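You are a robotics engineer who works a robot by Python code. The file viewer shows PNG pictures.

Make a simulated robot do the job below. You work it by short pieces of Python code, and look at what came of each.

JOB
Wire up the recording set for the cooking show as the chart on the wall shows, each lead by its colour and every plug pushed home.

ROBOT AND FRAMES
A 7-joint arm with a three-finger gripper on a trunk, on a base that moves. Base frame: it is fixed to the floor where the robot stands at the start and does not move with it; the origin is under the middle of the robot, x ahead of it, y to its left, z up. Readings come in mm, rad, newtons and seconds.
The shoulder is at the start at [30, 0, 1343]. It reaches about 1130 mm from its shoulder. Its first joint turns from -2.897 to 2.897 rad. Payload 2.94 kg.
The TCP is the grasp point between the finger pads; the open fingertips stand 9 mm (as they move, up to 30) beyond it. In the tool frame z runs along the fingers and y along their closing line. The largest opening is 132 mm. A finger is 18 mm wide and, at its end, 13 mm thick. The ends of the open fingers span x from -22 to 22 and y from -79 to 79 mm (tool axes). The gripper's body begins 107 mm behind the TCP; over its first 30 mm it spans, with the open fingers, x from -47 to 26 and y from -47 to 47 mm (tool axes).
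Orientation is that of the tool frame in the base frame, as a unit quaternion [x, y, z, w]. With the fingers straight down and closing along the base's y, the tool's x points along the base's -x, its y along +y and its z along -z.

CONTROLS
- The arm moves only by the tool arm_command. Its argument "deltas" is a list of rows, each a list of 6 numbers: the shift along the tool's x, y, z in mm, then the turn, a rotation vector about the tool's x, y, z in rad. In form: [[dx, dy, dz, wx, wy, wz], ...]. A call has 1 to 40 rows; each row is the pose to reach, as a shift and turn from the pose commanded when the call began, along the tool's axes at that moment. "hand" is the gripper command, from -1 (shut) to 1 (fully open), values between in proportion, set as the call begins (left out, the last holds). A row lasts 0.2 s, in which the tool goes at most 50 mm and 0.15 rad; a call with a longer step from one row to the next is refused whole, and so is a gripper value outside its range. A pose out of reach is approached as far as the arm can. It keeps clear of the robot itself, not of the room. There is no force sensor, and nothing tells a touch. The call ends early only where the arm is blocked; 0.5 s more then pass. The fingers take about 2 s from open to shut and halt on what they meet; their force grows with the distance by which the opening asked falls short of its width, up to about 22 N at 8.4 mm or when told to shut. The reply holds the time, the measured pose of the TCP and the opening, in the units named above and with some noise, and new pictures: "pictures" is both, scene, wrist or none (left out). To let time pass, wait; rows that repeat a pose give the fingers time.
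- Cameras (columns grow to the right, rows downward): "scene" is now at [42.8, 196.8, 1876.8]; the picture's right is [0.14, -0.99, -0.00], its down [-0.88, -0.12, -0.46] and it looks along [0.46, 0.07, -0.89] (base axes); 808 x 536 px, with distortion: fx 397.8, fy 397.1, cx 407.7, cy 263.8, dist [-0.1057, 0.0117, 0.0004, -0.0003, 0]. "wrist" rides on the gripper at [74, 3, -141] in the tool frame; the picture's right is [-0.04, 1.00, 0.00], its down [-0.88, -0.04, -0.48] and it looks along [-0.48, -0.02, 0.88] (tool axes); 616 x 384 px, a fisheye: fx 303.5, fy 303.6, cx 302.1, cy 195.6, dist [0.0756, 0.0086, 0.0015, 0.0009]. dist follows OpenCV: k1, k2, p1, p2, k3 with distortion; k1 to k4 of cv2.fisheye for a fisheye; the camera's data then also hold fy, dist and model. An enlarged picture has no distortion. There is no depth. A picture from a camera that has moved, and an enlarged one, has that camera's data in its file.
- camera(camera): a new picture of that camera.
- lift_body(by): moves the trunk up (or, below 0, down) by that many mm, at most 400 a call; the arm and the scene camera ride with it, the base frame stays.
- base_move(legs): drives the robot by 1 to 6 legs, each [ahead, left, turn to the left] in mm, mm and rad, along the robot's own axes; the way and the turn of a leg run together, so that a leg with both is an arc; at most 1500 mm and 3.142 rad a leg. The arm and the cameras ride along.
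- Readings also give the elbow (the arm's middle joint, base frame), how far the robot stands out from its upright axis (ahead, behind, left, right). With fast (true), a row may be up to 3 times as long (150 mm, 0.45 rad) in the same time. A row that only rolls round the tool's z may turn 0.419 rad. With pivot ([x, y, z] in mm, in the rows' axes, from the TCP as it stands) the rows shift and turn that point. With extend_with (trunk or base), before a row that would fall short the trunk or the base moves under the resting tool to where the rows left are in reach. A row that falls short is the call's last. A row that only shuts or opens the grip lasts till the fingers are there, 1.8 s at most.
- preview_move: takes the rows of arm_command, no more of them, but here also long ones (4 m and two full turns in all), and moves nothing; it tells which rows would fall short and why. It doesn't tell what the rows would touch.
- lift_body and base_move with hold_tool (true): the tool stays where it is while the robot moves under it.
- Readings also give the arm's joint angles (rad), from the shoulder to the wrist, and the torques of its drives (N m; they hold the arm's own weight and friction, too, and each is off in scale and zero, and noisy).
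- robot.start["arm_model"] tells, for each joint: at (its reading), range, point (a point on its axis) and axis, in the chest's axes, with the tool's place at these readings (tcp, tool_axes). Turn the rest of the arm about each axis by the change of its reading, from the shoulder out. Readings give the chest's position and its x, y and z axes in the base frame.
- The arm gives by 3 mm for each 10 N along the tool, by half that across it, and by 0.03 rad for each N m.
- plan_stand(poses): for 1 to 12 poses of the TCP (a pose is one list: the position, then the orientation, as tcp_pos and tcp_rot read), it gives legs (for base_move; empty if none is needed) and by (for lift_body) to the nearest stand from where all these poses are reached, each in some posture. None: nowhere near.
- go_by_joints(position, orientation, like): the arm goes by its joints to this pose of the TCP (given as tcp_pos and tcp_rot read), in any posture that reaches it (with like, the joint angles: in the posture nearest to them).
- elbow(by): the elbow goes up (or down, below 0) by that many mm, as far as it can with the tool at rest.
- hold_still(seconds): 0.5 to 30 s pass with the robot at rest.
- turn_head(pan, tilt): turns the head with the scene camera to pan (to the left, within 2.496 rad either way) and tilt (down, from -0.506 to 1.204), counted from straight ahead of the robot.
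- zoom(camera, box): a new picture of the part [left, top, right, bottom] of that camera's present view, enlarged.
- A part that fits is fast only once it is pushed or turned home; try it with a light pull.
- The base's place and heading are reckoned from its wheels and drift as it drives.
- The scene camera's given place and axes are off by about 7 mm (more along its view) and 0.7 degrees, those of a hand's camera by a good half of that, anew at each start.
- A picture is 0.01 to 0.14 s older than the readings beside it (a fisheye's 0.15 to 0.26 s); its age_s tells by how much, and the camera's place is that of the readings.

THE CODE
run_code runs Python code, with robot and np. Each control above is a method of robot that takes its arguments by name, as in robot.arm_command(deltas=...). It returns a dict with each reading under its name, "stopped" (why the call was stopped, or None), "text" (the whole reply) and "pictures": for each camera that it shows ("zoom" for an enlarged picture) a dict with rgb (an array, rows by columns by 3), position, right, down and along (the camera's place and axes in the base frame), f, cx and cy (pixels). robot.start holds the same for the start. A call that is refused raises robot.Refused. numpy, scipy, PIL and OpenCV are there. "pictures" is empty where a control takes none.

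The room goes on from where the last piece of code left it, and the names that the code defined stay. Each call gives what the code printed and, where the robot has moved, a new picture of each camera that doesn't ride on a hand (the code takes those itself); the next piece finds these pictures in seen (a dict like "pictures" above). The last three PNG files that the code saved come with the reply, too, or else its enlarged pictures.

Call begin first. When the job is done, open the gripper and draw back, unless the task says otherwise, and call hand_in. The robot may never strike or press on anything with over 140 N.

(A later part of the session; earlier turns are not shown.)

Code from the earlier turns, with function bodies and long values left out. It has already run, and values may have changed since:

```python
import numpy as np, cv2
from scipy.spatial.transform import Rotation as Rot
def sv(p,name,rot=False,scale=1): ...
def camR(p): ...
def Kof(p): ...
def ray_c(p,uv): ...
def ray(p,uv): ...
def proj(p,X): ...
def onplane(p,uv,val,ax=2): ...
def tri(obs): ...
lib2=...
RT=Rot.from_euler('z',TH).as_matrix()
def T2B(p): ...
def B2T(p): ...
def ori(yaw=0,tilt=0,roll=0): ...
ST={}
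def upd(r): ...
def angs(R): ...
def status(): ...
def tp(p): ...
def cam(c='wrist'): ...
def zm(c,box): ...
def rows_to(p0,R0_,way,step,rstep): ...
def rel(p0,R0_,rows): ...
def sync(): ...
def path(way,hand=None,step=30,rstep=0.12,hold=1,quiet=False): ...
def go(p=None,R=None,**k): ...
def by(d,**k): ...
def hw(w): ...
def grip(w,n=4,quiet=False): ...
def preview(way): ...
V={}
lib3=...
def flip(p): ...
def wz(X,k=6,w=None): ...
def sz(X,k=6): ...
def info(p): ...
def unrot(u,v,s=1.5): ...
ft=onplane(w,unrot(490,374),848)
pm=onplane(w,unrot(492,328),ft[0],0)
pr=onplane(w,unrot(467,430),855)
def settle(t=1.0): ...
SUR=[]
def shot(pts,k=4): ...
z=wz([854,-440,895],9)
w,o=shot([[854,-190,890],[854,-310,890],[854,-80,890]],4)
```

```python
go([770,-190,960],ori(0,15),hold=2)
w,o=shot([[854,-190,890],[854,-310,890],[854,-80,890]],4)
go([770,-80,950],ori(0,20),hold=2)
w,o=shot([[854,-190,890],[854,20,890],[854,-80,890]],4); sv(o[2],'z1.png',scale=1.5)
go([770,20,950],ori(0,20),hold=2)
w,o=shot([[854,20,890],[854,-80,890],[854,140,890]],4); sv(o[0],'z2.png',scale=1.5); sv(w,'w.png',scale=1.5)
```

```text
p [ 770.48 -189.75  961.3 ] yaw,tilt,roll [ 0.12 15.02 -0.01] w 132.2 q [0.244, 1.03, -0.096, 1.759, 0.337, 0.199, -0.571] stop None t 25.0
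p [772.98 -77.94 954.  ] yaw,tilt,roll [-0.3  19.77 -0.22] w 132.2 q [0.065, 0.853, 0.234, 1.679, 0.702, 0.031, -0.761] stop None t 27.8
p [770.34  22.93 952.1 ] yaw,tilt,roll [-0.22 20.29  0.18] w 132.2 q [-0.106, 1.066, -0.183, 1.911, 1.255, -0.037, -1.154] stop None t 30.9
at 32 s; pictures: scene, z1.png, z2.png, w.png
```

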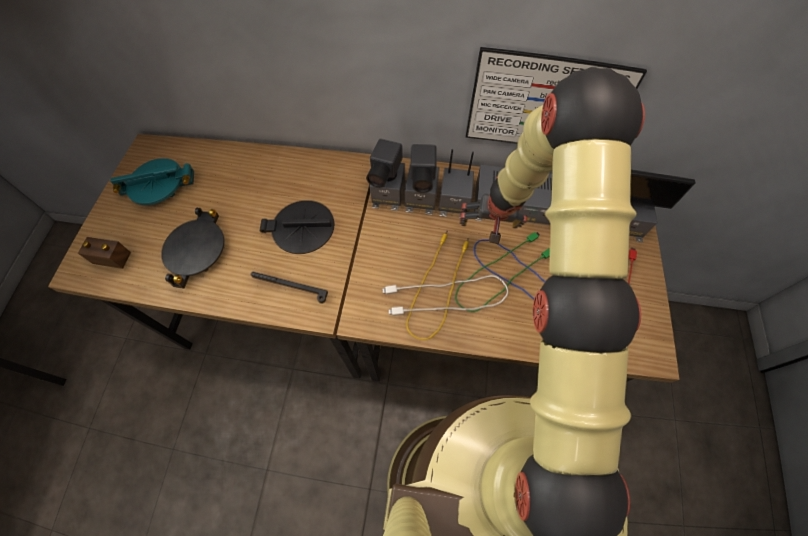

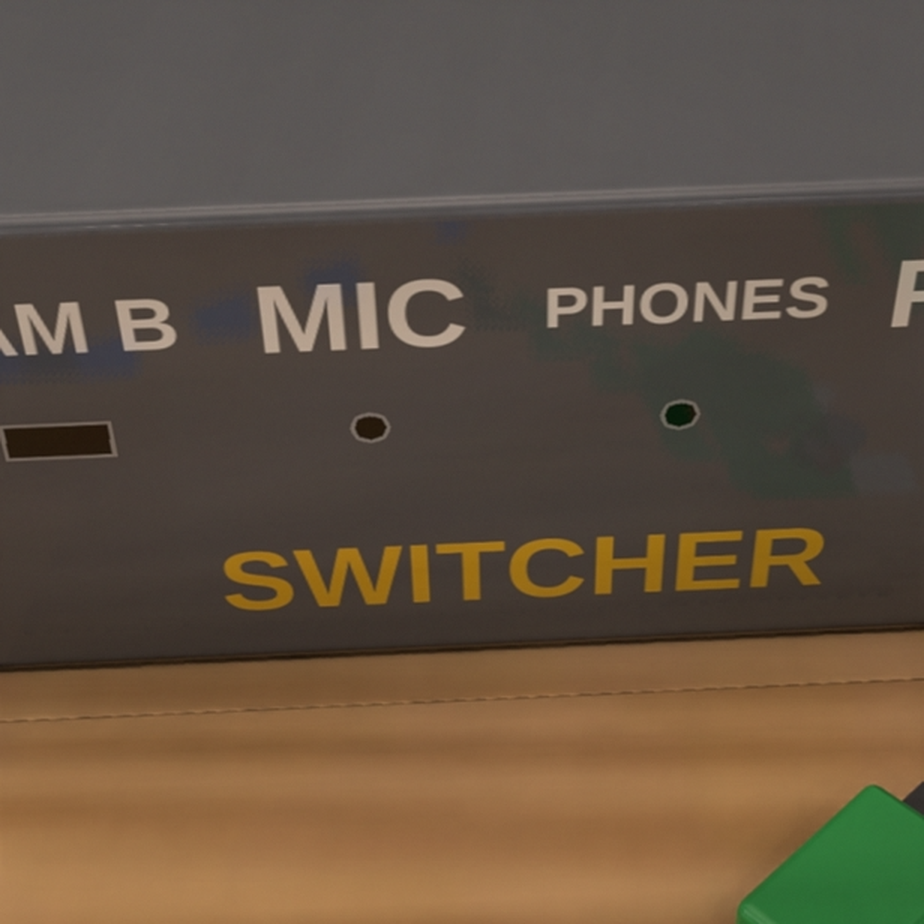

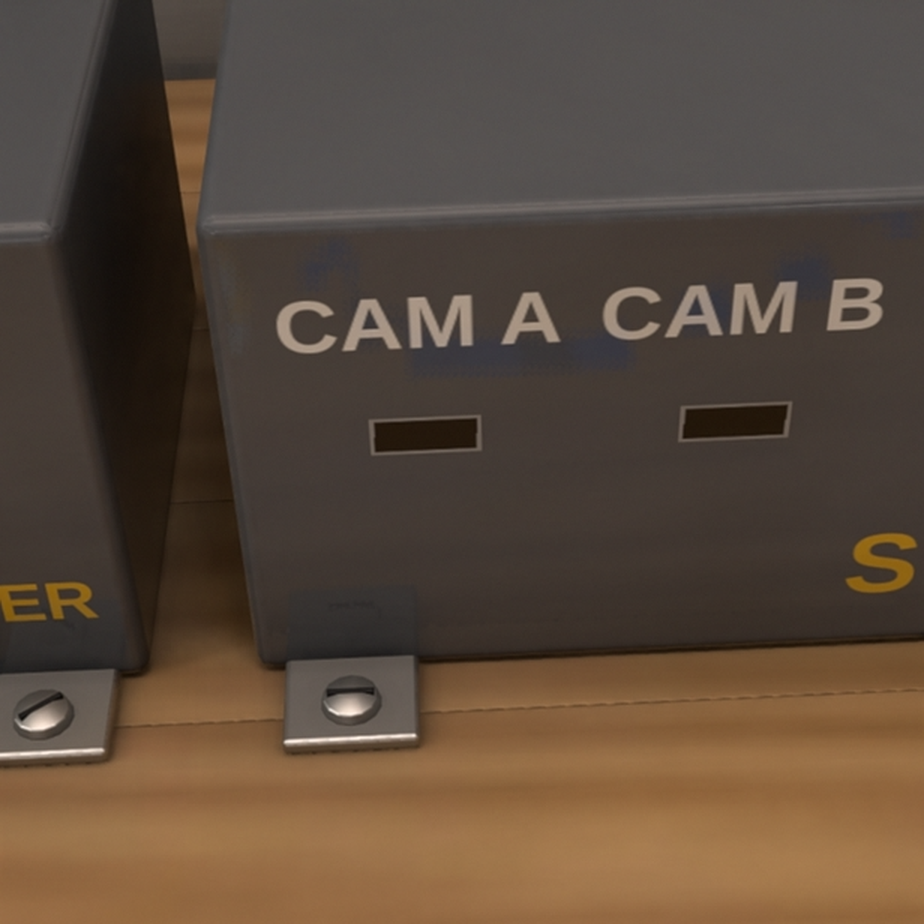

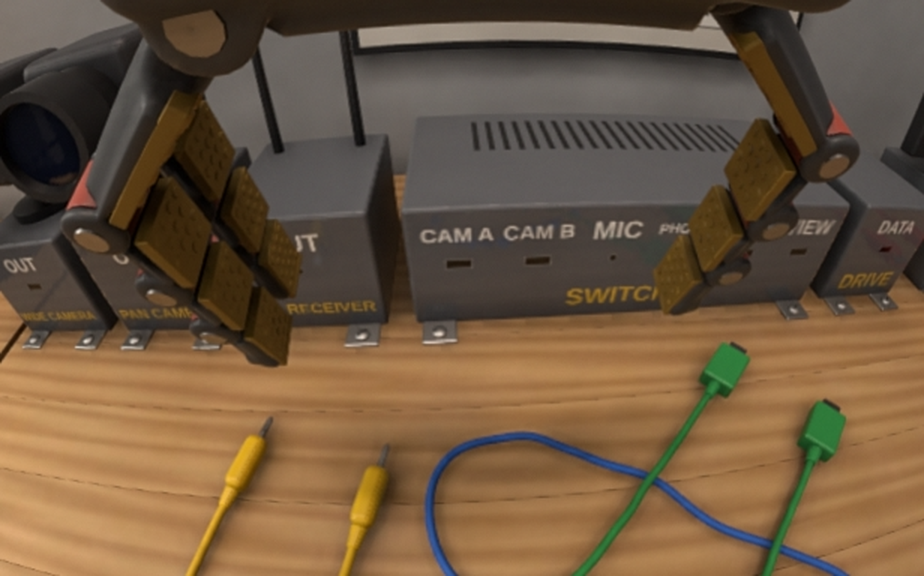

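```python
go([740,20,1000],ori(0,5),hold=2)
r=upd(robot.lift_body(by=-150,hold_tool=True)); print(r['text']); settle(); sync(); status()
go([760,140,950],ori(0,20),hold=2)
w,o=shot([[854,140,890],[854,20,890],[854,260,890]],4); sv(o[0],'z1.png',scale=1.5); sv(w,'w.png',scale=1.5)
```

```text
p [771.5   21.65 953.5 ] yaw,tilt,roll [-0.13 20.27  0.05] w 132.2 q [-0.106, 1.063, -0.183, 1.913, 1.306, -0.038, -1.204] stop None t 32.5
time_s: 35.8
tcp_pos: [745.9, 184.5, 952.8]
tcp_rot: [-0.104, 0.979, 0.02, 0.175]
width: 132.2
joint angles: [-0.106, 0.904, -0.225, 1.997, 2.829, -0.115, -2.731]
joint torques: [0.62, -45.85, -21.9, -10.98, 0.09, 0.65, 0.07]
elbow: [435.4, 91.3, 1557.2]
out of reach, approached as far as the arm can: row 1
trunk travel left (down, up): [-333.0, 207.0]
robot x, y, heading: [76.8, -25.1, 0.211]
stands out: [722.0, 274.0, 285.0, 270.0]
chest position: [82.7, -20.1, 1271.9]
chest axes: [[0.9776, 0.2103, -0.0057], [-0.2103, 0.9776, -0.0015], [0.0053, 0.0027, 1.0]]
head pan, tilt: [0.141, 1.087]
p [767.54  21.8  951.9 ] yaw,tilt,roll [-0.11 20.29  0.16] w 132.2 q [-0.106, 0.904, -0.225, 1.995, 2.829, -0.115, -2.73] stop None t 36.8
p [761.29 140.43 949.7 ] yaw,tilt,roll [-0.24 20.28  0.07] w 132.2 q [-0.309, 0.929, -0.215, 1.93, 2.538, -0.187, -2.251] stop None t 38.3
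at 39 s; pictures: scene, z1.png, w.png
```

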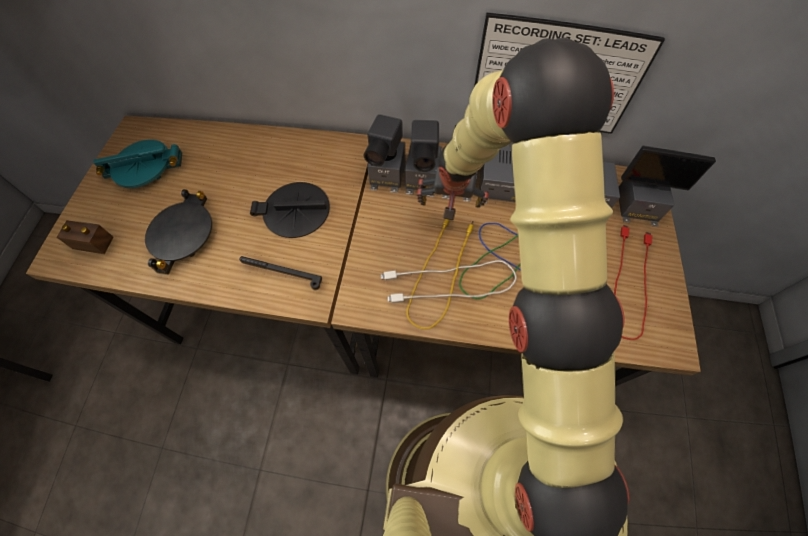

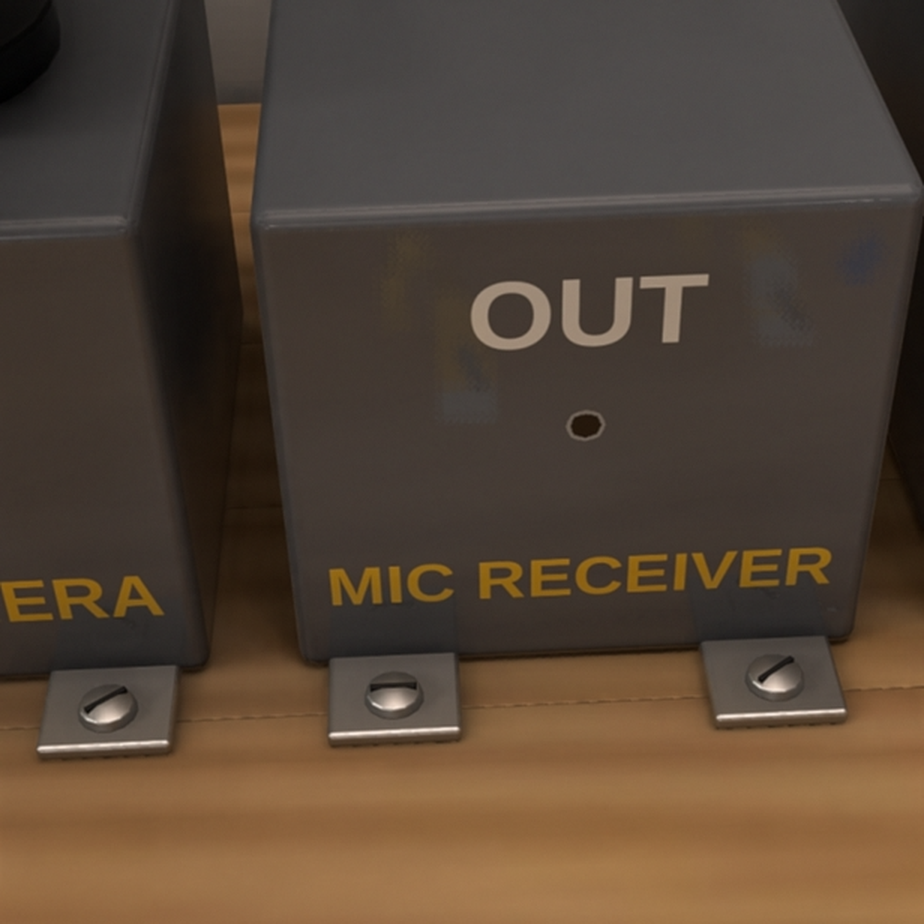

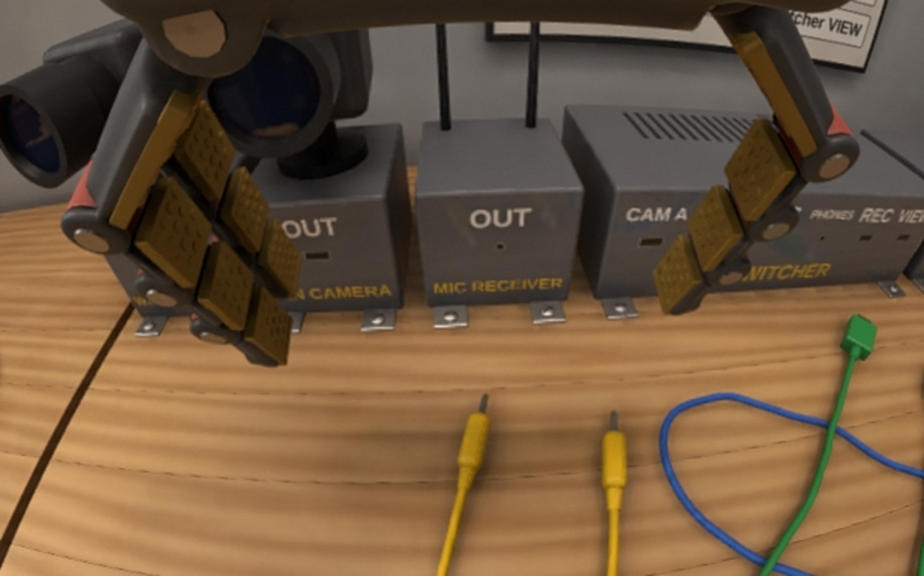

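```python
lib2=lib2.replace("if r['stopped']:","if r['stopped'] or 'out of reach' in r['text'] or 'short' in r['text'] or 'blocked' in r['text']:")
STk=dict(ST); open('lib2.py','w').write(lib2); exec(lib2); ST.update(STk)
def quatB(R): return [float(x) for x in Rot.from_matrix(RT@R).as_quat()]
def gj(p,R,like=None):
    kw={} if like is None else dict(like=[float(x) for x in like])
    r=upd(robot.go_by_joints(position=[float(x) for x in T2B(p)],orientation=quatB(R),**kw)); ST['cp']=np.array(p,float); ST['cR']=R.copy(); status(); return r
go([680,140,1080],ori(0,20),hold=2)
r=gj([640,140,1080],ori(0,0),like=[-0.3,0.4,0.5,1.5,0,0.7,0.3]); print(r['text'])
```

```text
p [ 678.96  140.21 1079.7 ] yaw,tilt,roll [-0.16 20.14 -0.17] w 132.2 q [-0.353, 0.586, -0.213, 2.164, 2.717, -0.295, -2.4] stop None t 41.9
p [ 639.57  139.76 1080.5 ] yaw,tilt,roll [ 0.03 -0.14 -0.22] w 132.2 q [-0.321, 0.604, -0.225, 1.998, -0.002, 0.763, 0.321] stop None t 46.3
time_s: 46.3
tcp_pos: [595.3, 272.4, 1080.5]
tcp_rot: [-0.107, 0.994, -0.002, -0.001]
width: 132.2
joint angles: [-0.321, 0.604, -0.225, 1.998, -0.002, 0.763, 0.321]
joint torques: [0.33, -39.11, -21.48, -13.87, 0.06, -0.06, 0.1]
elbow: [318.9, 112.1, 1624.1]
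trunk travel left (down, up): [-333.0, 207.0]
robot x, y, heading: [76.8, -25.1, 0.211]
stands out: [634.0, 274.0, 287.0, 270.0]
chest position: [81.4, -19.9, 1245.0]
chest axes: [[0.9776, 0.2103, -0.0047], [-0.2103, 0.9776, -0.0024], [0.0041, 0.0033, 1.0]]
head pan, tilt: [0.141, 1.087]
at 46 s; pictures: scene
```

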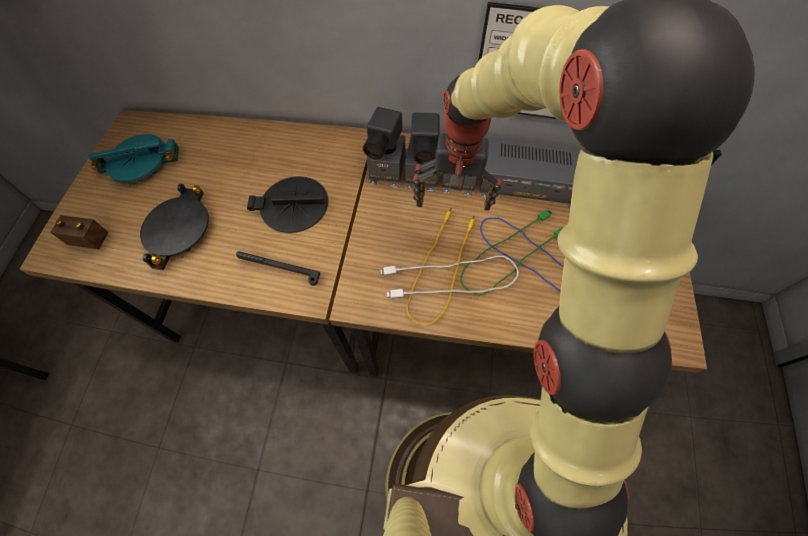

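```python
r=upd(robot.lift_body(by=-100,hold_tool=True)); settle(); sync(); status(); print(ST['r']['chest position'])
go([700,260,980],ori(0,10),hold=2)
w1,o=shot([[854,260,890],[854,140,890],[854,370,890]],4); sv(w1,'w.png',scale=1.5)
go([700,380,960],ori(0,15),hold=2)
w2,o=shot([[854,370,890],[854,260,890]],4); sv(w2,'w2.png',scale=1.5); sv(o[0],'z1.png',scale=1.5)
```

```text
p [ 640.9   139.78 1081.  ] yaw,tilt,roll [ 0.03 -0.02 -0.23] w 132.2 q [-0.321, 0.517, -0.295, 1.948, -0.002, 0.97, 0.319] stop None t 49.4
[79.7, -19.8, 1145.6]
p [700.1 257.7 980.3] yaw,tilt,roll [-0.04  9.82  0.1 ] w 132.2 q [-0.494, 0.714, -0.225, 1.815, -0.126, 0.682, 0.585] stop None t 52.1
p [699.61 379.28 960.5 ] yaw,tilt,roll [ 0.14 14.81  0.13] w 132.2 q [-0.668, 0.82, -0.208, 1.658, -0.257, 0.674, 0.85] stop None t 54.8
at 56 s; pictures: scene, w.png, w2.png, z1.png
```

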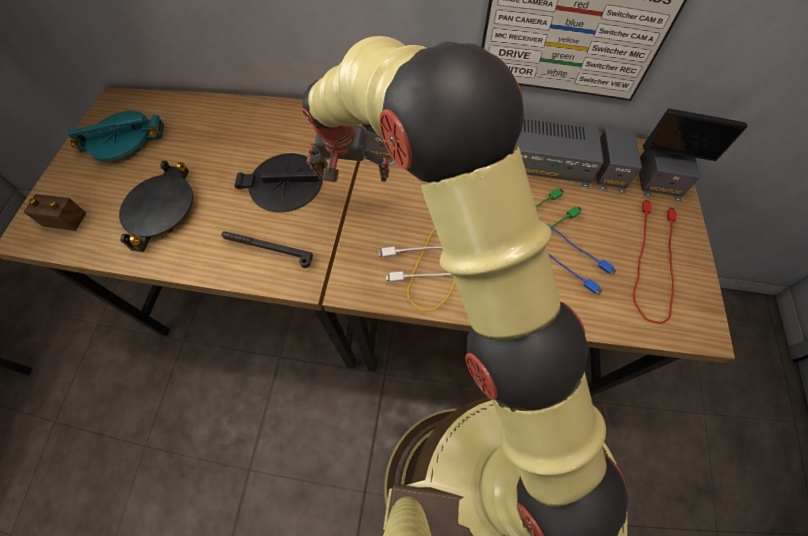

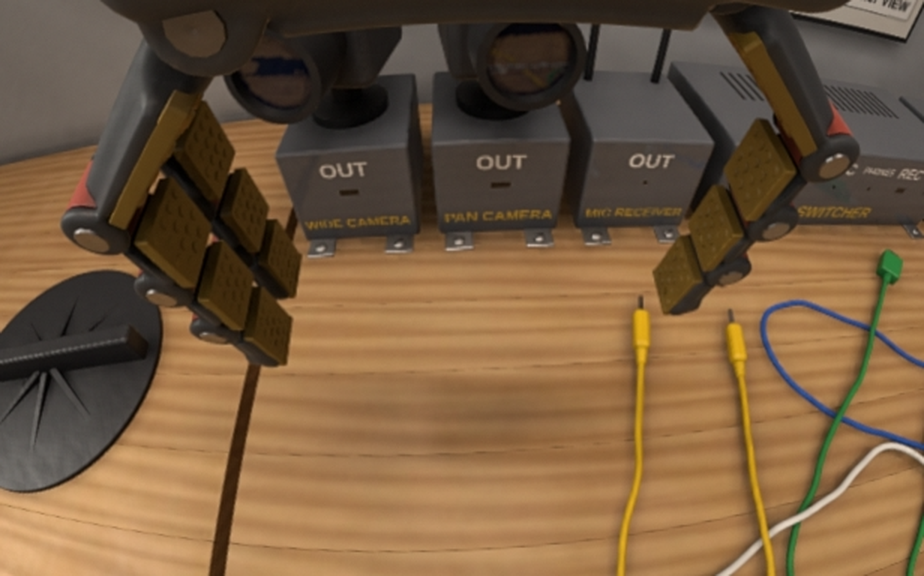

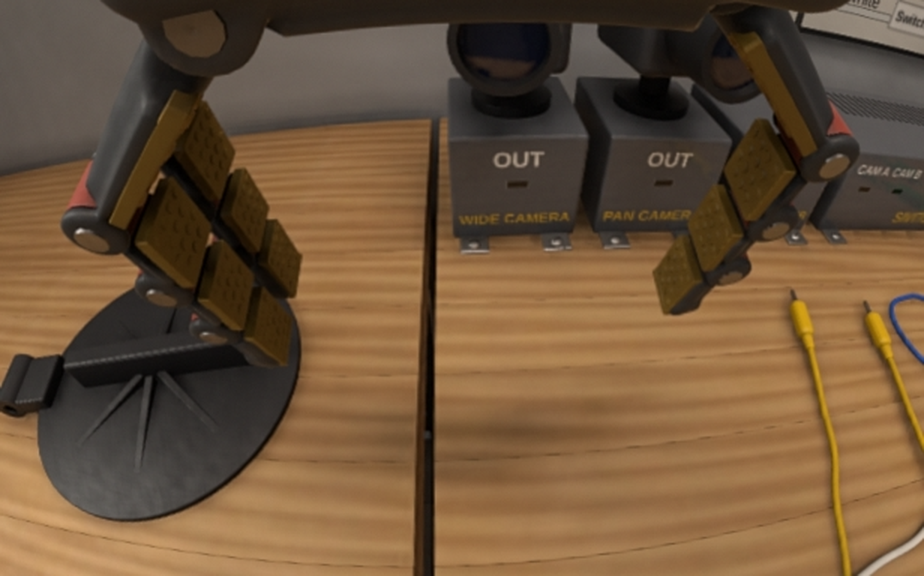

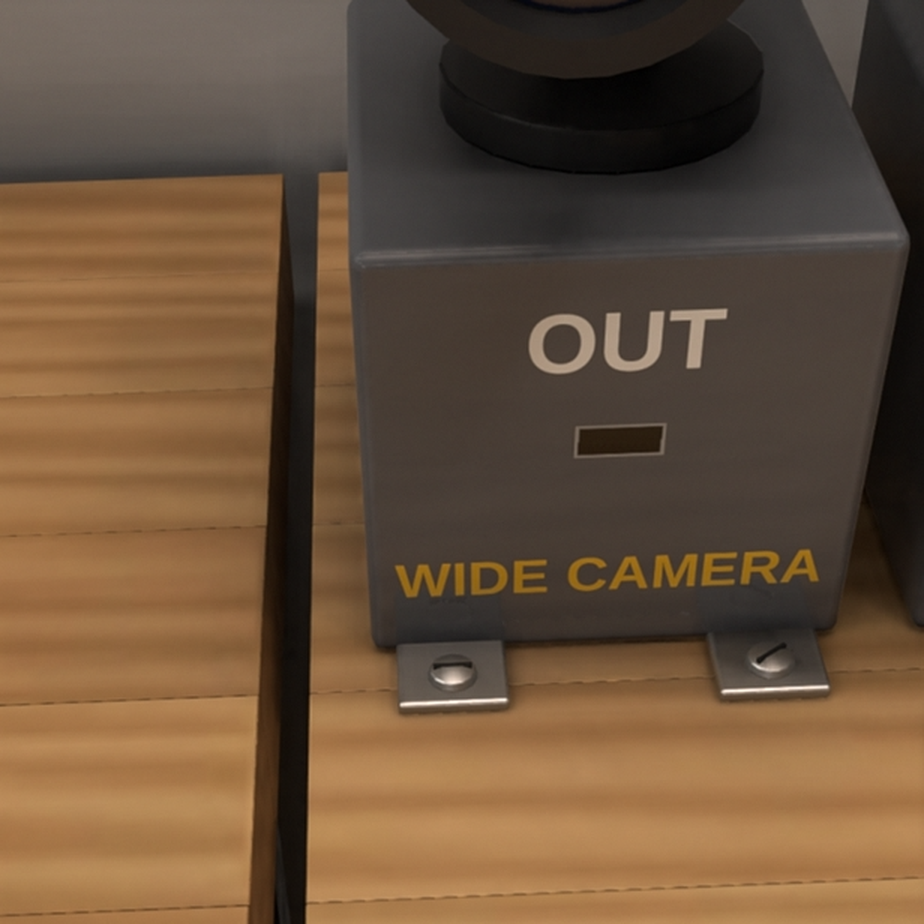

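```python
go([740,170,980],ori(40,10),hold=2)
w3,o=shot([[854,370,890],[854,260,890],[854,150,890]],4); sv(w3,'w.png',scale=1.5)
go([720,260,960],ori(-35,10),hold=2)
w4,o=shot([[854,260,890],[854,150,890],[854,20,890]],4)
go([730,-60,960],ori(-40,5),hold=2)
w5,o=shot([[854,-80,890],[854,-190,890],[854,-310,890]],4)
go([740,-160,960],ori(40,0),hold=2)
w6,o=shot([[854,20,890],[854,-80,890],[854,-190,890]],4)
go([780,-100,940],ori(0,0),hold=2)
w7,o=shot([[854,0,890],[854,-80,890],[854,-190,890]],4)
go([620,-100,1000],ori(0,25),hold=2)
w8,o=shot([[854,0,890],[854,-80,890],[854,-190,890],[854,140,890],[854,-310,890]],5)
def rect(p,X,half=(20,12),res=0.1):
    "picture rectified on the plane u=X[0]; columns run to -v, rows to -z"
    a=np.arange(-half[0],half[0]+1e-6,res); b=np.arange(-half[1],half[1]+1e-6,res)
    A,B=np.meshgrid(a,b); P=np.stack([np.full(A.shape,X[0]),X[1]-A,X[2]-B],-1).reshape(-1,3)
    uv=proj(p,P).reshape(A.shape+(2,)).astype(np.float32)
    return cv2.remap(p['rgb'],uv[...,0],uv[...,1],cv2.INTER_CUBIC)
ims=[rect(z,z['X'],(50,30),0.4) for z in SUR]
while len(ims)%6: ims.append(ims[0]*0)
sv(np.vstack([np.hstack(ims[i:i+6]) for i in range(0,len(ims),6)]),'m.png')
```

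```text
p [739.33 170.78 979.9 ] yaw,tilt,roll [39.92 10.1   0.29] w 132.2 q [-0.288, 0.679, -0.152, 1.777, 0.122, 0.675, -0.501] stop None t 58.1
p [719.84 260.98 959.8 ] yaw,tilt,roll [-35.3   9.7   0.1] w 132.2 q [-0.511, 0.754, -0.122, 1.644, -0.211, 0.796, 1.267] stop None t 61.9
p [728.46 -60.07 957.1 ] yaw,tilt,roll [-39.83   5.03   0.17] w 132.2 q [0.009, 0.611, -0.031, 1.785, -0.082, 0.705, 0.747] stop None t 66.4
p [ 738.68 -159.    957.6 ] yaw,tilt,roll [39.95  0.25  0.26] w 132.2 q [0.187, 0.675, -0.026, 1.649, 0.007, 0.838, -0.89] stop None t 71.0
p [778.82 -99.57 937.6 ] yaw,tilt,roll [-0.33  0.15  0.33] w 132.2 q [0.087, 0.756, -0.019, 1.541, 0.009, 0.86, -0.091] stop None t 73.9
p [619.77 -97.34 999.9 ] yaw,tilt,roll [-0.26 24.86  0.06] w 132.2 q [0.141, 0.147, 0.187, 2.224, 0.382, 0.162, -0.503] stop None t 77.2
at 78 s; pictures: scene, w.png, m.png
```

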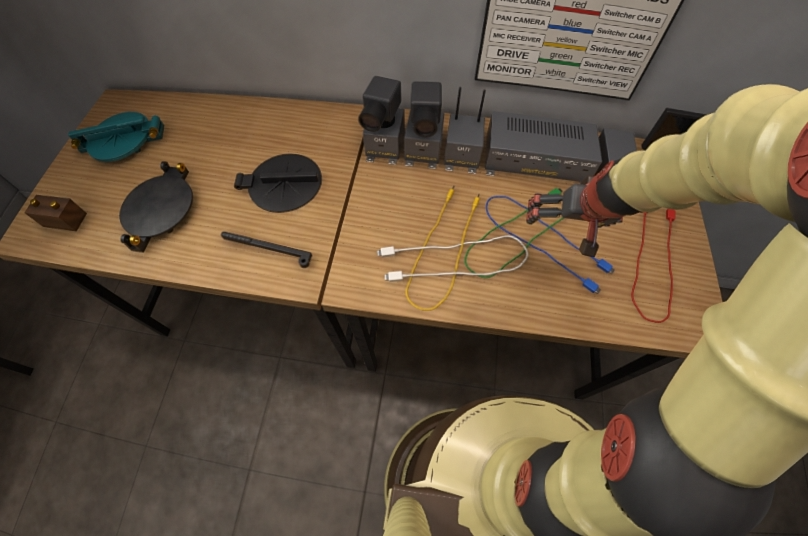

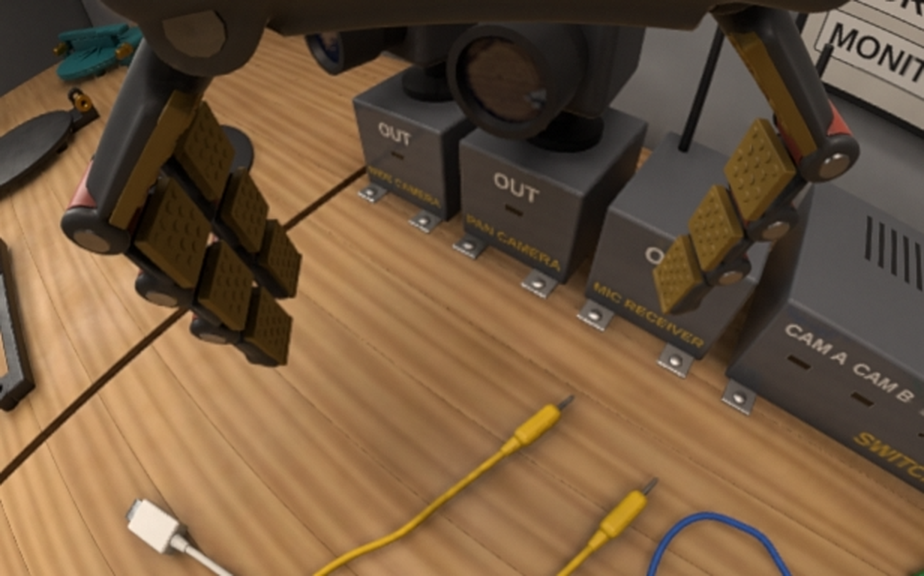

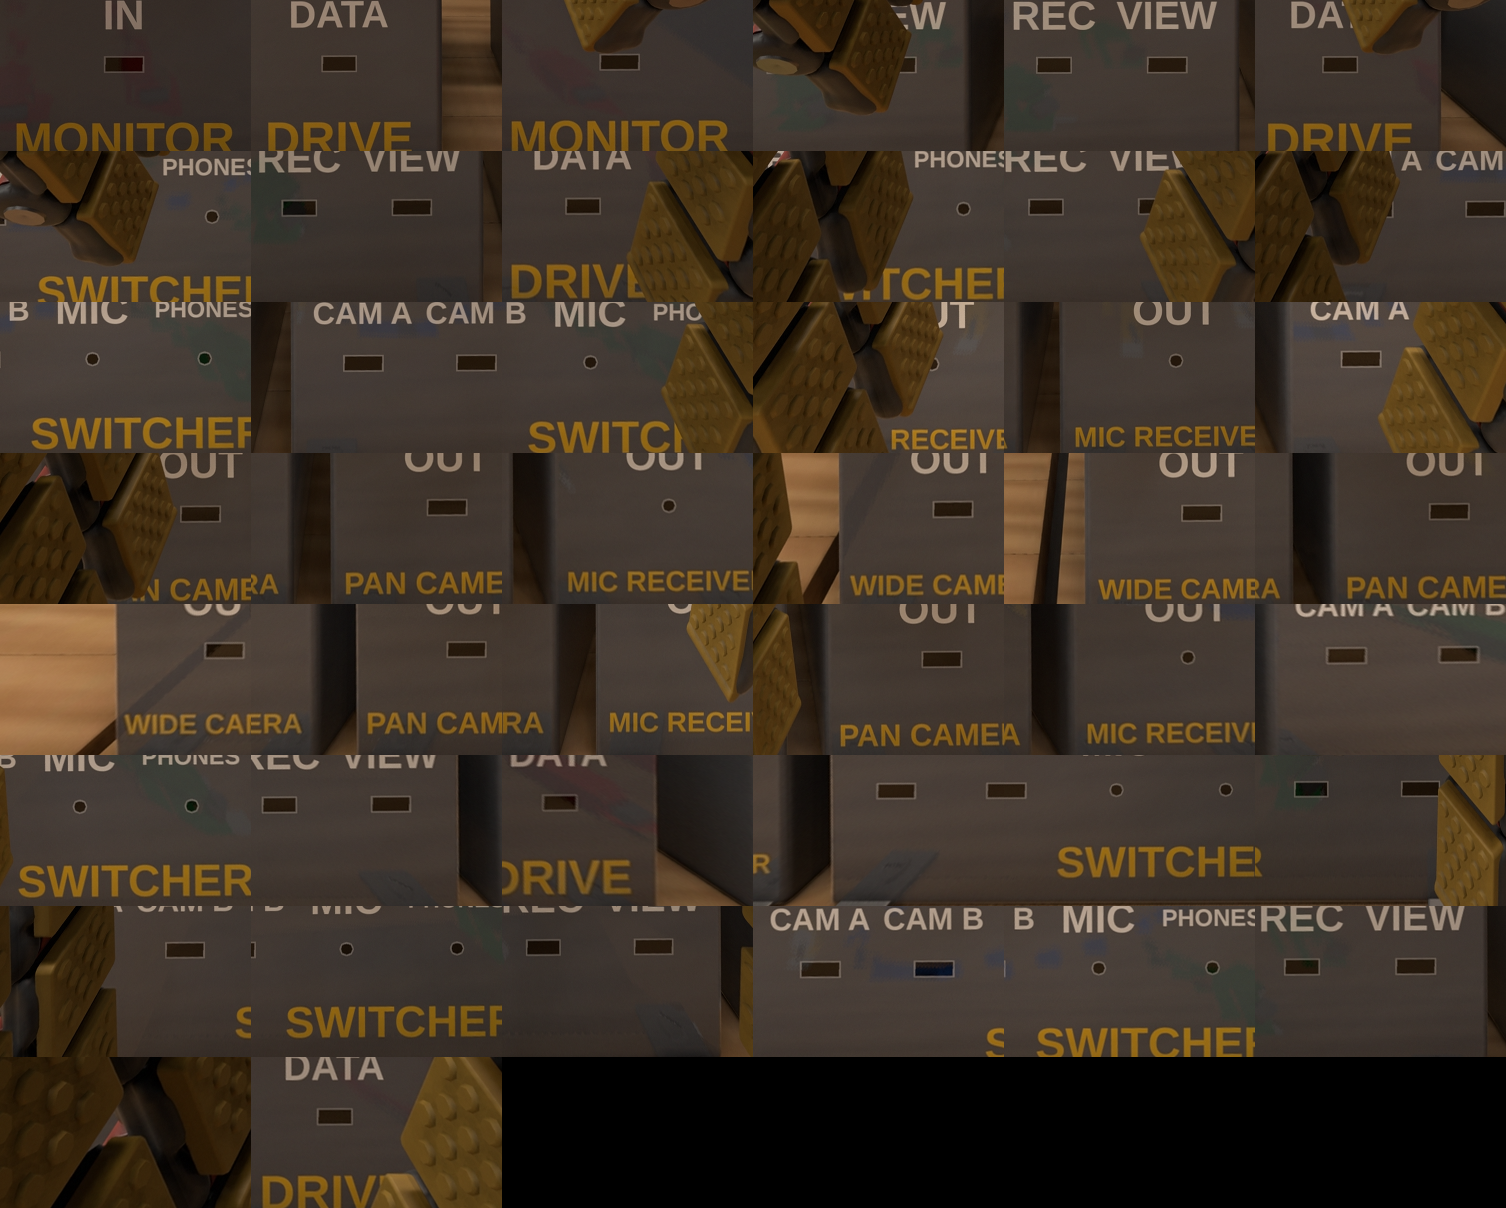

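```python
PORT0=dict(WIDE=(341,'h'),PAN=(232,'h'),RX=(122,'j'),CAMA=(25,'h'),CAMB=(-20,'h'),MIC=(-67,'j'),PHONES=(-112,'j'),REC=(-159,'u'),VIEW=(-204,'h'),DATA=(-294,'u'),MON=(-439,'h'))
def templ(kind,res):
    ss=4; r=res/ss
    hw_,hh={'h':(8.1,3.35),'u':(7.1,3.35),'j':(2.9,2.9)}[kind]
    nx=int((hw_+2)/res); ny=int((hh+2)/res)
    xs=(np.arange((2*nx+1)*ss)-((2*nx+1)*ss-1)/2)*r; ys=(np.arange((2*ny+1)*ss)-((2*ny+1)*ss-1)/2)*r
    A,B=np.meshgrid(xs,ys)
    d=np.hypot(A,B)-hw_ if kind=='j' else np.maximum(abs(A)-hw_,abs(B)-hh)
    t=np.where(d>0,68,np.where(d>-0.6,115,28)).astype(np.float32)
    return cv2.GaussianBlur(cv2.resize(t,(2*nx+1,2*ny+1),interpolation=cv2.INTER_AREA),(0,0),0.15/res)
def findport(p,X,kind,srch=12,res=0.1):
    half=(round(srch+10.5),round(srch+6))
    uv=proj(p,X); H,W=p['rgb'].shape[:2]
    if not(0<uv[0]<W and 0<uv[1]<H): return None,0,None
    im=rect(p,X,half,res).astype(np.float32).mean(2); t=templ(kind,res)
    m=cv2.matchTemplate(im,t,cv2.TM_CCOEFF_NORMED); _,s,_,(x,y)=cv2.minMaxLoc(m)
    dx=dy=0
    if 0<x<m.shape[1]-1 and 0<y<m.shape[0]-1:
        dx=.5*(m[y,x-1]-m[y,x+1])/(m[y,x-1]-2*s+m[y,x+1]+1e-12); dy=.5*(m[y-1,x]-m[y+1,x])/(m[y-1,x]-2*s+m[y+1,x]+1e-12)
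    a=(x+dx+(t.shape[1]-1)/2)*res-half[0]; b=(y+dy+(t.shape[0]-1)/2)*res-half[1]
    P=np.array([X[0],X[1]-a,X[2]-b]); return proj(p,P),s,P
OBS=[]
for i,z in enumerate(SUR):
    for n,(v,k) in PORT0.items():
        uv,s,P=findport(z,[854,v,898],k)
        if s>0.8: OBS.append((i,n,uv,s,P))
print(len(OBS))
for n in PORT0:
    o=[(SUR[i],uv) for i,m,uv,s,P in OBS if m==n]
    X,e=tri(o); print(n,len(o),X,e.round(1))
```

```text
74
WIDE 4 [862.41 341.11 891.46] [1.7 1.5 0.8 0.8]
PAN 7 [862.15 230.58 891.38] [2.6 0.3 2.4 1.7 1.7 1.1 1.1]
RX 4 [860.68 120.34 892.76] [0.9 1.  0.2 0.2]
CAMA 5 [860.86  24.78 892.75] [2.1 0.8 0.8 3.6 1.6]
CAMB 10 [861.2  -20.84 892.37] [2.5 1.1 1.9 1.9 1.9 3.7 3.7 1.4 1.2 1.2]
MIC 9 [861.99 -66.86 892.55] [1.4 2.6 2.4 2.9 3.2 3.2 0.7 1.5 1.5]
PHONES 11 [ 862.33 -112.73  892.08] [2.4 2.5 1.1 3.4 1.8 1.8 3.4 3.4 0.9 1.4 1.2]
REC 9 [ 861.72 -159.1   892.57] [2.3 2.  0.9 3.2 1.7 1.7 3.6 1.4 1.2]
VIEW 7 [ 864.64 -206.43  890.18] [1.5 2.4 0.3 0.3 3.1 1.8 0.9]
DATA 6 [ 861.87 -296.33  891.49] [1.9 1.6 0.5 1.3 1.2 1.4]
MON 2 [ 858.26 -439.47  892.61] [0.4 0.4]
at 78 s; pictures: none, as the robot has not moved
```

```python
from scipy.optimize import least_squares
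def corr(p,h):
    "apply mount correction h (in the unflipped camera's axes) to an upright picture"
    q=dict(p); R=camR(p); 
    R2=R@Rot.from_rotvec(h[3:]).as_matrix(); q['position']=np.array(p['position'])+R@h[:3]
    q['right'],q['down'],q['along']=R2.T; return q
names=list(PORT0)
def resid(x,OBS=OBS):
    h=x[:6]; P=x[6:].reshape(-1,3); out=[]
    for i,n,uv,s,_ in OBS:
        q=corr(SUR[i],h); X=P[names.index(n)]; d=X-q['position']
        out.append((proj(q,X)-uv)/q['f']*np.linalg.norm(d))
    return np.r_[np.ravel(out),h[:3]/30,h[3:]/0.06]
x0=np.r_[np.zeros(6),np.ravel([[861,PORT0[n][0],892] for n in names])]
s=least_squares(resid,x0,loss='soft_l1',f_scale=0.5,x_scale=np.r_[1,1,1,.003,.003,.003,np.ones(33)])
HC=s.x[:6]; print(HC[:3],np.degrees(HC[3:]))
PORT={n:s.x[6:].reshape(-1,3)[i] for i,n in enumerate(names)}
for n in names: print(n,PORT[n])
e=resid(s.x)[:-6].reshape(-1,2); print('rms',np.sqrt((e**2).mean(0)))
import collections
d=collections.defaultdict(list)
for o,ee in zip(OBS,e): d[SUR[o[0]]['view']].append(ee)
for k,v in d.items(): print(k,len(v),np.mean(v,0),np.std(v,0))
J=s.jac; cov=np.linalg.inv(J.T@J)*0.2**2; print(np.sqrt(np.diag(cov))[:3],np.degrees(np.sqrt(np.diag(cov))[3:6]))
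```

```text
[-1.93 -0.27  7.49] [-0.09 -0.31  0.23]
WIDE [862.46 344.16 888.49]
PAN [862.47 233.82 888.86]
RX [861.94 124.43 890.09]
CAMA [863.45  28.45 889.01]
CAMB [863.73 -17.73 889.04]
MIC [863.83 -63.61 888.98]
PHONES [ 863.94 -109.56  888.97]
REC [ 863.91 -155.53  889.05]
VIEW [ 864.28 -201.66  888.61]
DATA [ 864.55 -291.68  888.43]
MON [ 865.85 -436.24  889.32]
rms [0.29 0.59]
17.0 1 [-0.01 -0.19] [0. 0.]
19.7 2 [0.06 0.83] [0.05 0.66]
22.2 5 [-0.62  0.92] [0.08 0.13]
26.0 4 [ 0.18 -1.07] [0.06 0.05]
28.8 4 [ 0.13 -0.08] [0.18 0.07]
31.9 4 [ 0.04 -1.29] [0.1  0.15]
39.3 3 [ 0.29 -0.03] [0.33 0.18]
53.1 3 [0.68 0.  ] [0.05 0.41]
55.8 2 [ 0.04 -0.6 ] [0.35 0.23]
59.1 4 [-0.07 -0.24] [0.03 0.18]
62.9 9 [-0.09  0.45] [0.1  0.29]
67.4 9 [ 0.14 -0.08] [0.07 0.05]
72.0 9 [0.09 0.4 ] [0.08 0.22]
74.9 5 [-0.44  0.09] [0.15 0.07]
78.2 10 [-0.06 -0.3 ] [0.11 0.07]
[0.17 0.21 0.22] [0.03 0.02 0.02]
at 78 s; pictures: none, as the robot has not moved
```

```python
def C(p): return corr(p,HC)
def s15(u,v,s=1.5): return ((u+.5)/s-.5,(v+.5)/s-.5)
print('PAN ring centre',tri([(C(w1),s15(529,63)),(C(w3),s15(496,78))]))
print('WIDE ring centre',tri([(C(w1),s15(270,79)),(C(w2),s15(502,48))]))
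# table height from plank-line/ screws: yellow tips
print('ytip',tri([(C(w1),s15(641,296)),(C(w2),s15(792,290)),(C(w3),s15(573,397))]))
go([660,130,1080],ori(0,5),hold=2)
go([700,130,1060],ori(65,25),hold=2)
settle(); wa=flip(cam()); sv(wa,'w.png',scale=1.5)
za=wz([850,290,990],2.5); sv(za,'z1.png',scale=1.5)
```

```text
PAN ring centre (array([827.67, 225.72, 999.97]), array([1.64, 1.64]))
WIDE ring centre (array([827.64, 360.01, 997.64]), array([1.41, 1.41]))
ytip (array([789.31, 135.71, 843.31]), array([0.44, 0.32, 0.13]))
p [ 660.59  130.08 1079.7 ] yaw,tilt,roll [0.05 5.09 0.14] w 132.2 q [-0.305, 0.365, -0.019, 1.836, -0.03, 0.871, 0.321] stop None t 80.6
p [ 699.78  130.05 1059.9 ] yaw,tilt,roll [64.86 25.07  0.12] w 132.2 q [-0.12, 0.354, 0.08, 1.843, 0.59, 0.71, -1.44] stop None t 83.2
at 84 s; pictures: scene, w.png, z1.png
```

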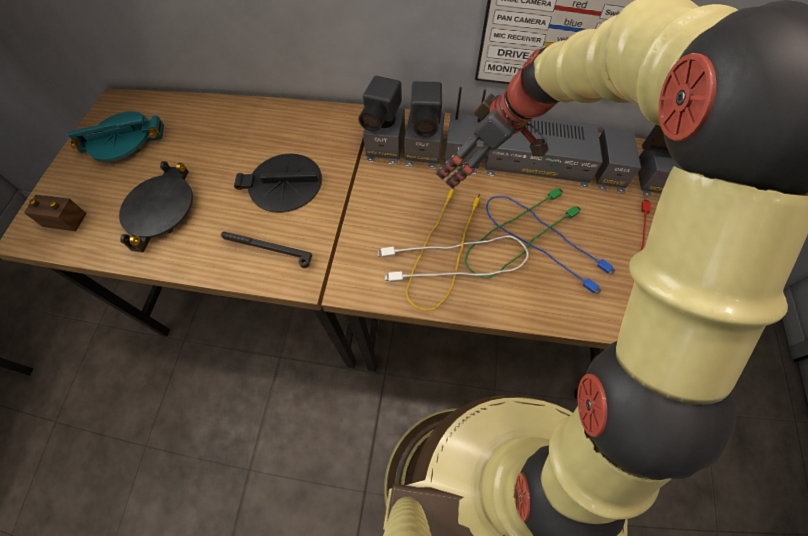

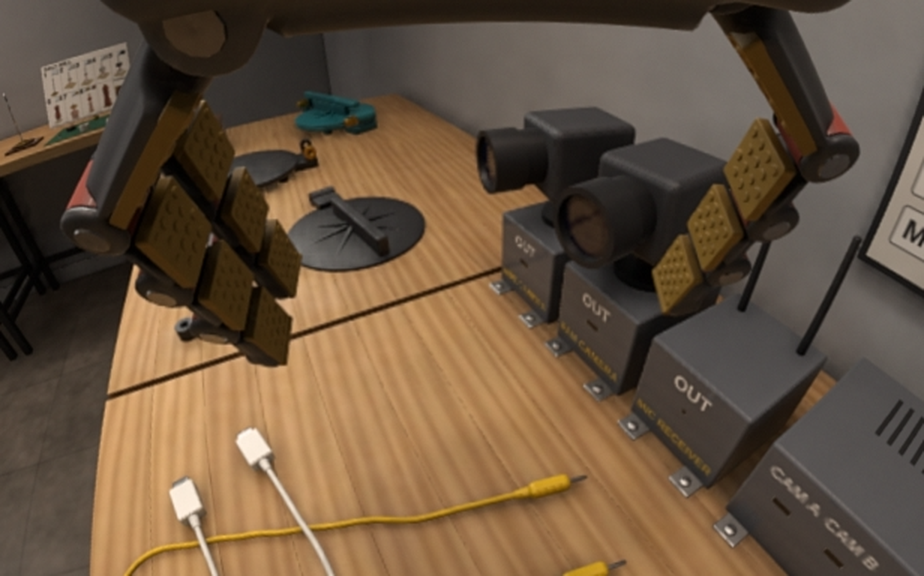

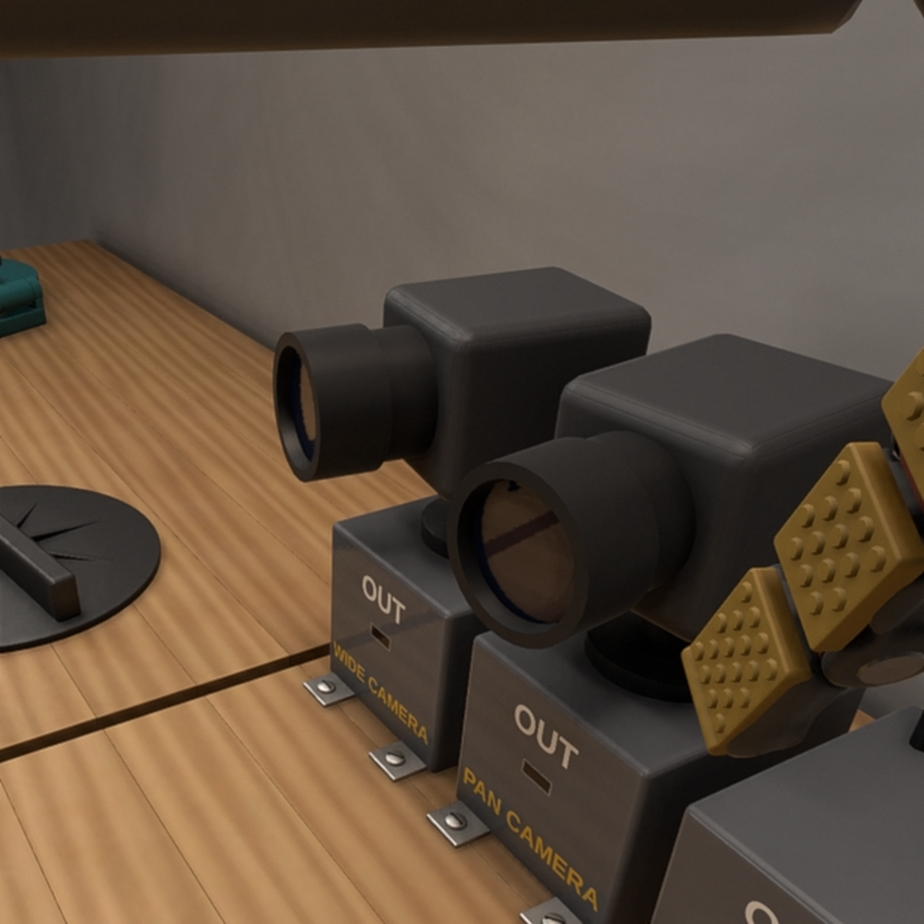

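```python
go([660,60,1060],ori(0,10),hold=1)
go([720,-150,980],ori(-20,10),hold=2)
grip(21,n=6); settle()
def toolcam(p):
    "picture with its camera expressed in the tool frame"
    q=dict(p); R=ST['R']; q['position']=R.T@(np.array(p['position'])-ST['p'])
    for k in ('right','down','along'): q[k]=R.T@p[k]
    return q
zf=wz(ST['p']+ST['R']@[5,0,18],5); sv(zf,'z1.png',scale=1.5); zft=toolcam(C(zf)); info(zft)
zs=sz(ST['p']+ST['R']@[0,0,-10],6); sv(zs,'z2.png')
print(proj(zs,ST['p']))
```

```text
p [ 658.84   59.85 1057.9 ] yaw,tilt,roll [-0.05 10.03 -0.03] w 132.2 q [-0.192, 0.278, 0.058, 1.934, -0.051, 0.696, 0.23] stop None t 86.5
p [ 718.98 -147.96  976.7 ] yaw,tilt,roll [-20.07   9.76   0.21] w 132.2 q [0.162, 0.464, 0.119, 1.78, -0.047, 0.602, 0.222] stop None t 89.7
p [ 718.8  -147.82  977.1 ] yaw,tilt,roll [-20.07   9.65   0.2 ] w 21.0 q [0.161, 0.464, 0.12, 1.778, -0.047, 0.606, 0.223] stop None t 92.7
{'position': array([  69.93,    4.43, -134.41]), 'right': array([ 0.04, -1.  ,  0.01]), 'down': array([0.88, 0.04, 0.48]), 'along': array([-0.48, -0.01,  0.88]), 'f': 1484.2, 'cx': 308.2, 'cy': 170.60000000000002, 'age_s': 0.172} (616, 616, 3)
[381.24 290.34]
at 94 s; pictures: scene, z1.png, z2.png
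```

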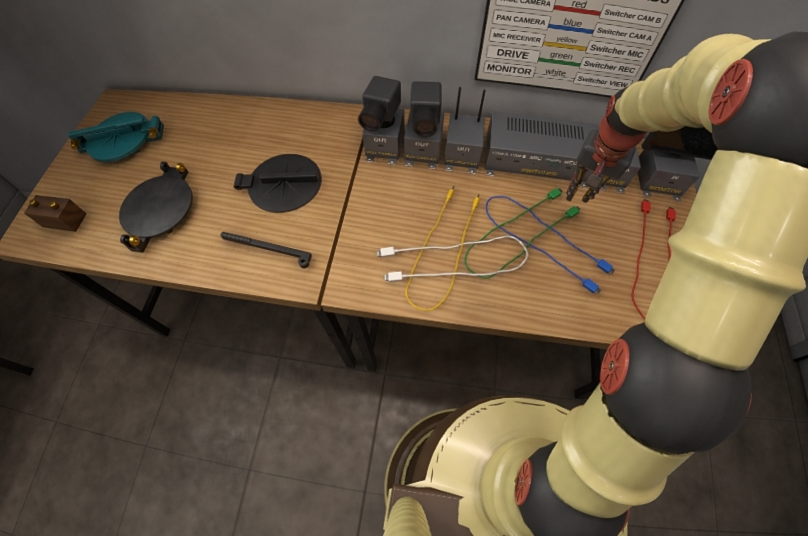

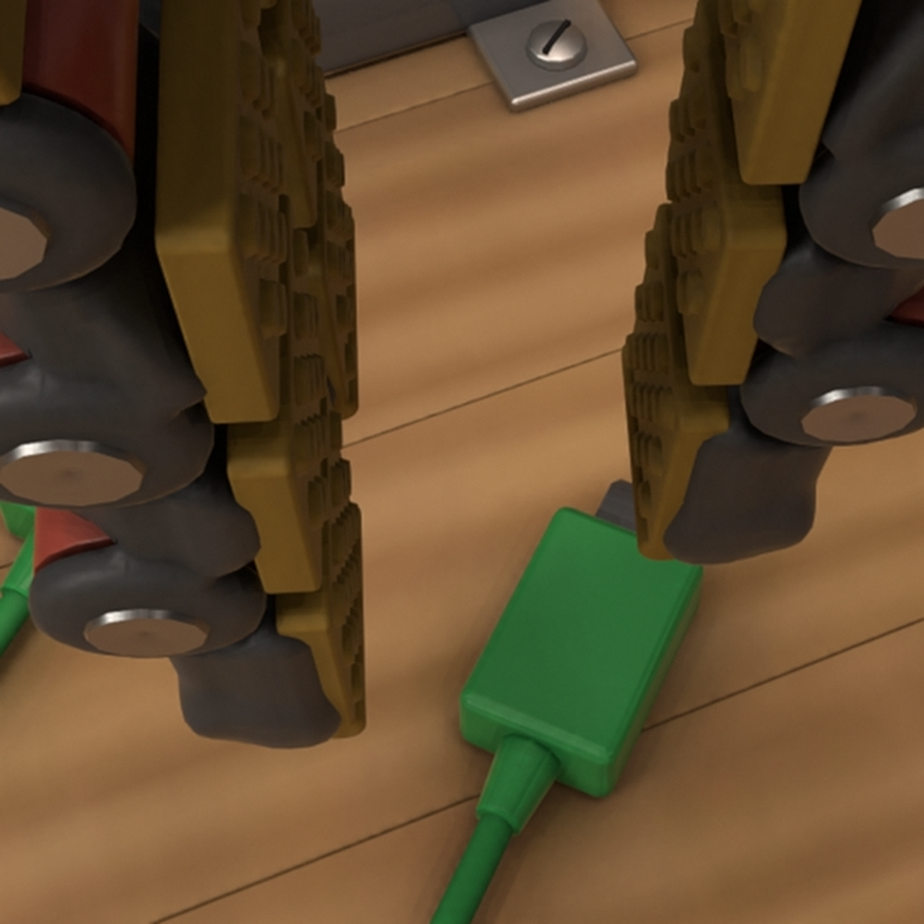

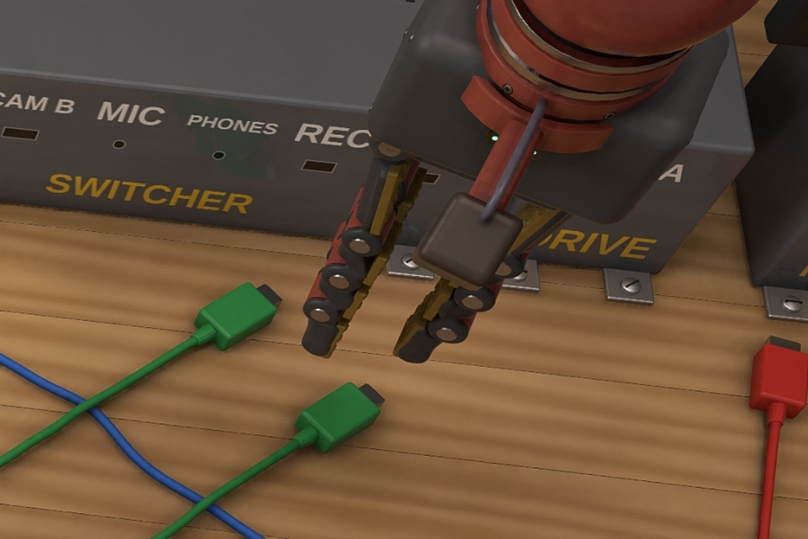

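```python
for n,uv,x in [('B tip',(355,735),22),('B tip back',(200,738),22),('B pad top',(325,628),22),('B mid pad end',(315,590),22),('T tip',(648,557),9),('T tip back',(795,548),9),('T pad top',(680,428),9),('T mid end',(698,384),9)]:
    print(n,onplane(zft,s15(*uv),x,0))
print('B far top',onplane(zft,s15(360,503),4,0),'A tip?',onplane(zft,s15(352,415),-4,0),'T far top',onplane(zft,s15(624,346),-9,0))
zst=toolcam(zs)
print(tri([(zft,s15(355,735)),(zst,(329,358))]),tri([(zft,s15(648,557)),(zst,(396,356))]))
```

```text
B tip [22.   11.6  27.68]
B tip back [22.   22.99 26.66]
B pad top [22.   12.33  3.53]
B mid pad end [22.   12.5  -3.61]
T tip [  9.   -11.28  27.83]
T tip back [  9.   -22.6   27.29]
T pad top [  9.   -11.86   3.55]
T mid end [  9.   -12.49  -3.36]
B far top [ 4.   10.79 26.56] A tip? [-4.   11.3  27.62] T far top [ -9.   -10.82  27.47]
(array([26.96,  8.69, 14.56]), array([2.54, 2.54])) (array([ 12.1 , -14.13,  20.3 ]), array([3.58, 3.58]))
at 94 s; pictures: none, as the robot has not moved
```

```python
G2=onplane(C(zf),s15(580,630),853); print(G2)
grip(70,n=3,quiet=True)
def view_at(X,yaw,tilt,dist=50,k=6):
    R=ori(yaw,tilt); ax=R@np.array([-0.46,-0.02,0.888]); p=np.array(X)-ax*dist
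    go(p,R,hold=2); settle(); return C(wz(X,k))
GV=[view_at(G2,-40,0,80),view_at(G2,-40,25,80),view_at(G2,20,20,90)]
for i,z in enumerate(GV): sv(z,f'z{i+1}.png',scale=1.5)
```

```text
[ 753.67 -172.81  853.  ]
p [ 726.46 -146.01  921.8 ] yaw,tilt,roll [-39.92  -0.14   0.08] w 69.8 q [0.168, 0.63, 0.117, 1.628, 0.002, 0.763, 0.525] stop None t 96.9
p [ 706.47 -128.77  900.6 ] yaw,tilt,roll [-40.36  24.78  -0.11] w 69.8 q [0.031, 0.37, 0.407, 1.824, -0.96, 0.325, 1.559] stop None t 99.4
p [ 689.52 -193.55  913.1 ] yaw,tilt,roll [20.08 20.07  0.18] w 69.8 q [0.353, 0.546, 0.042, 1.986, 0.672, 0.37, -1.309] stop None t 103.3
at 104 s; pictures: scene, z1.png, z2.png, z3.png
```

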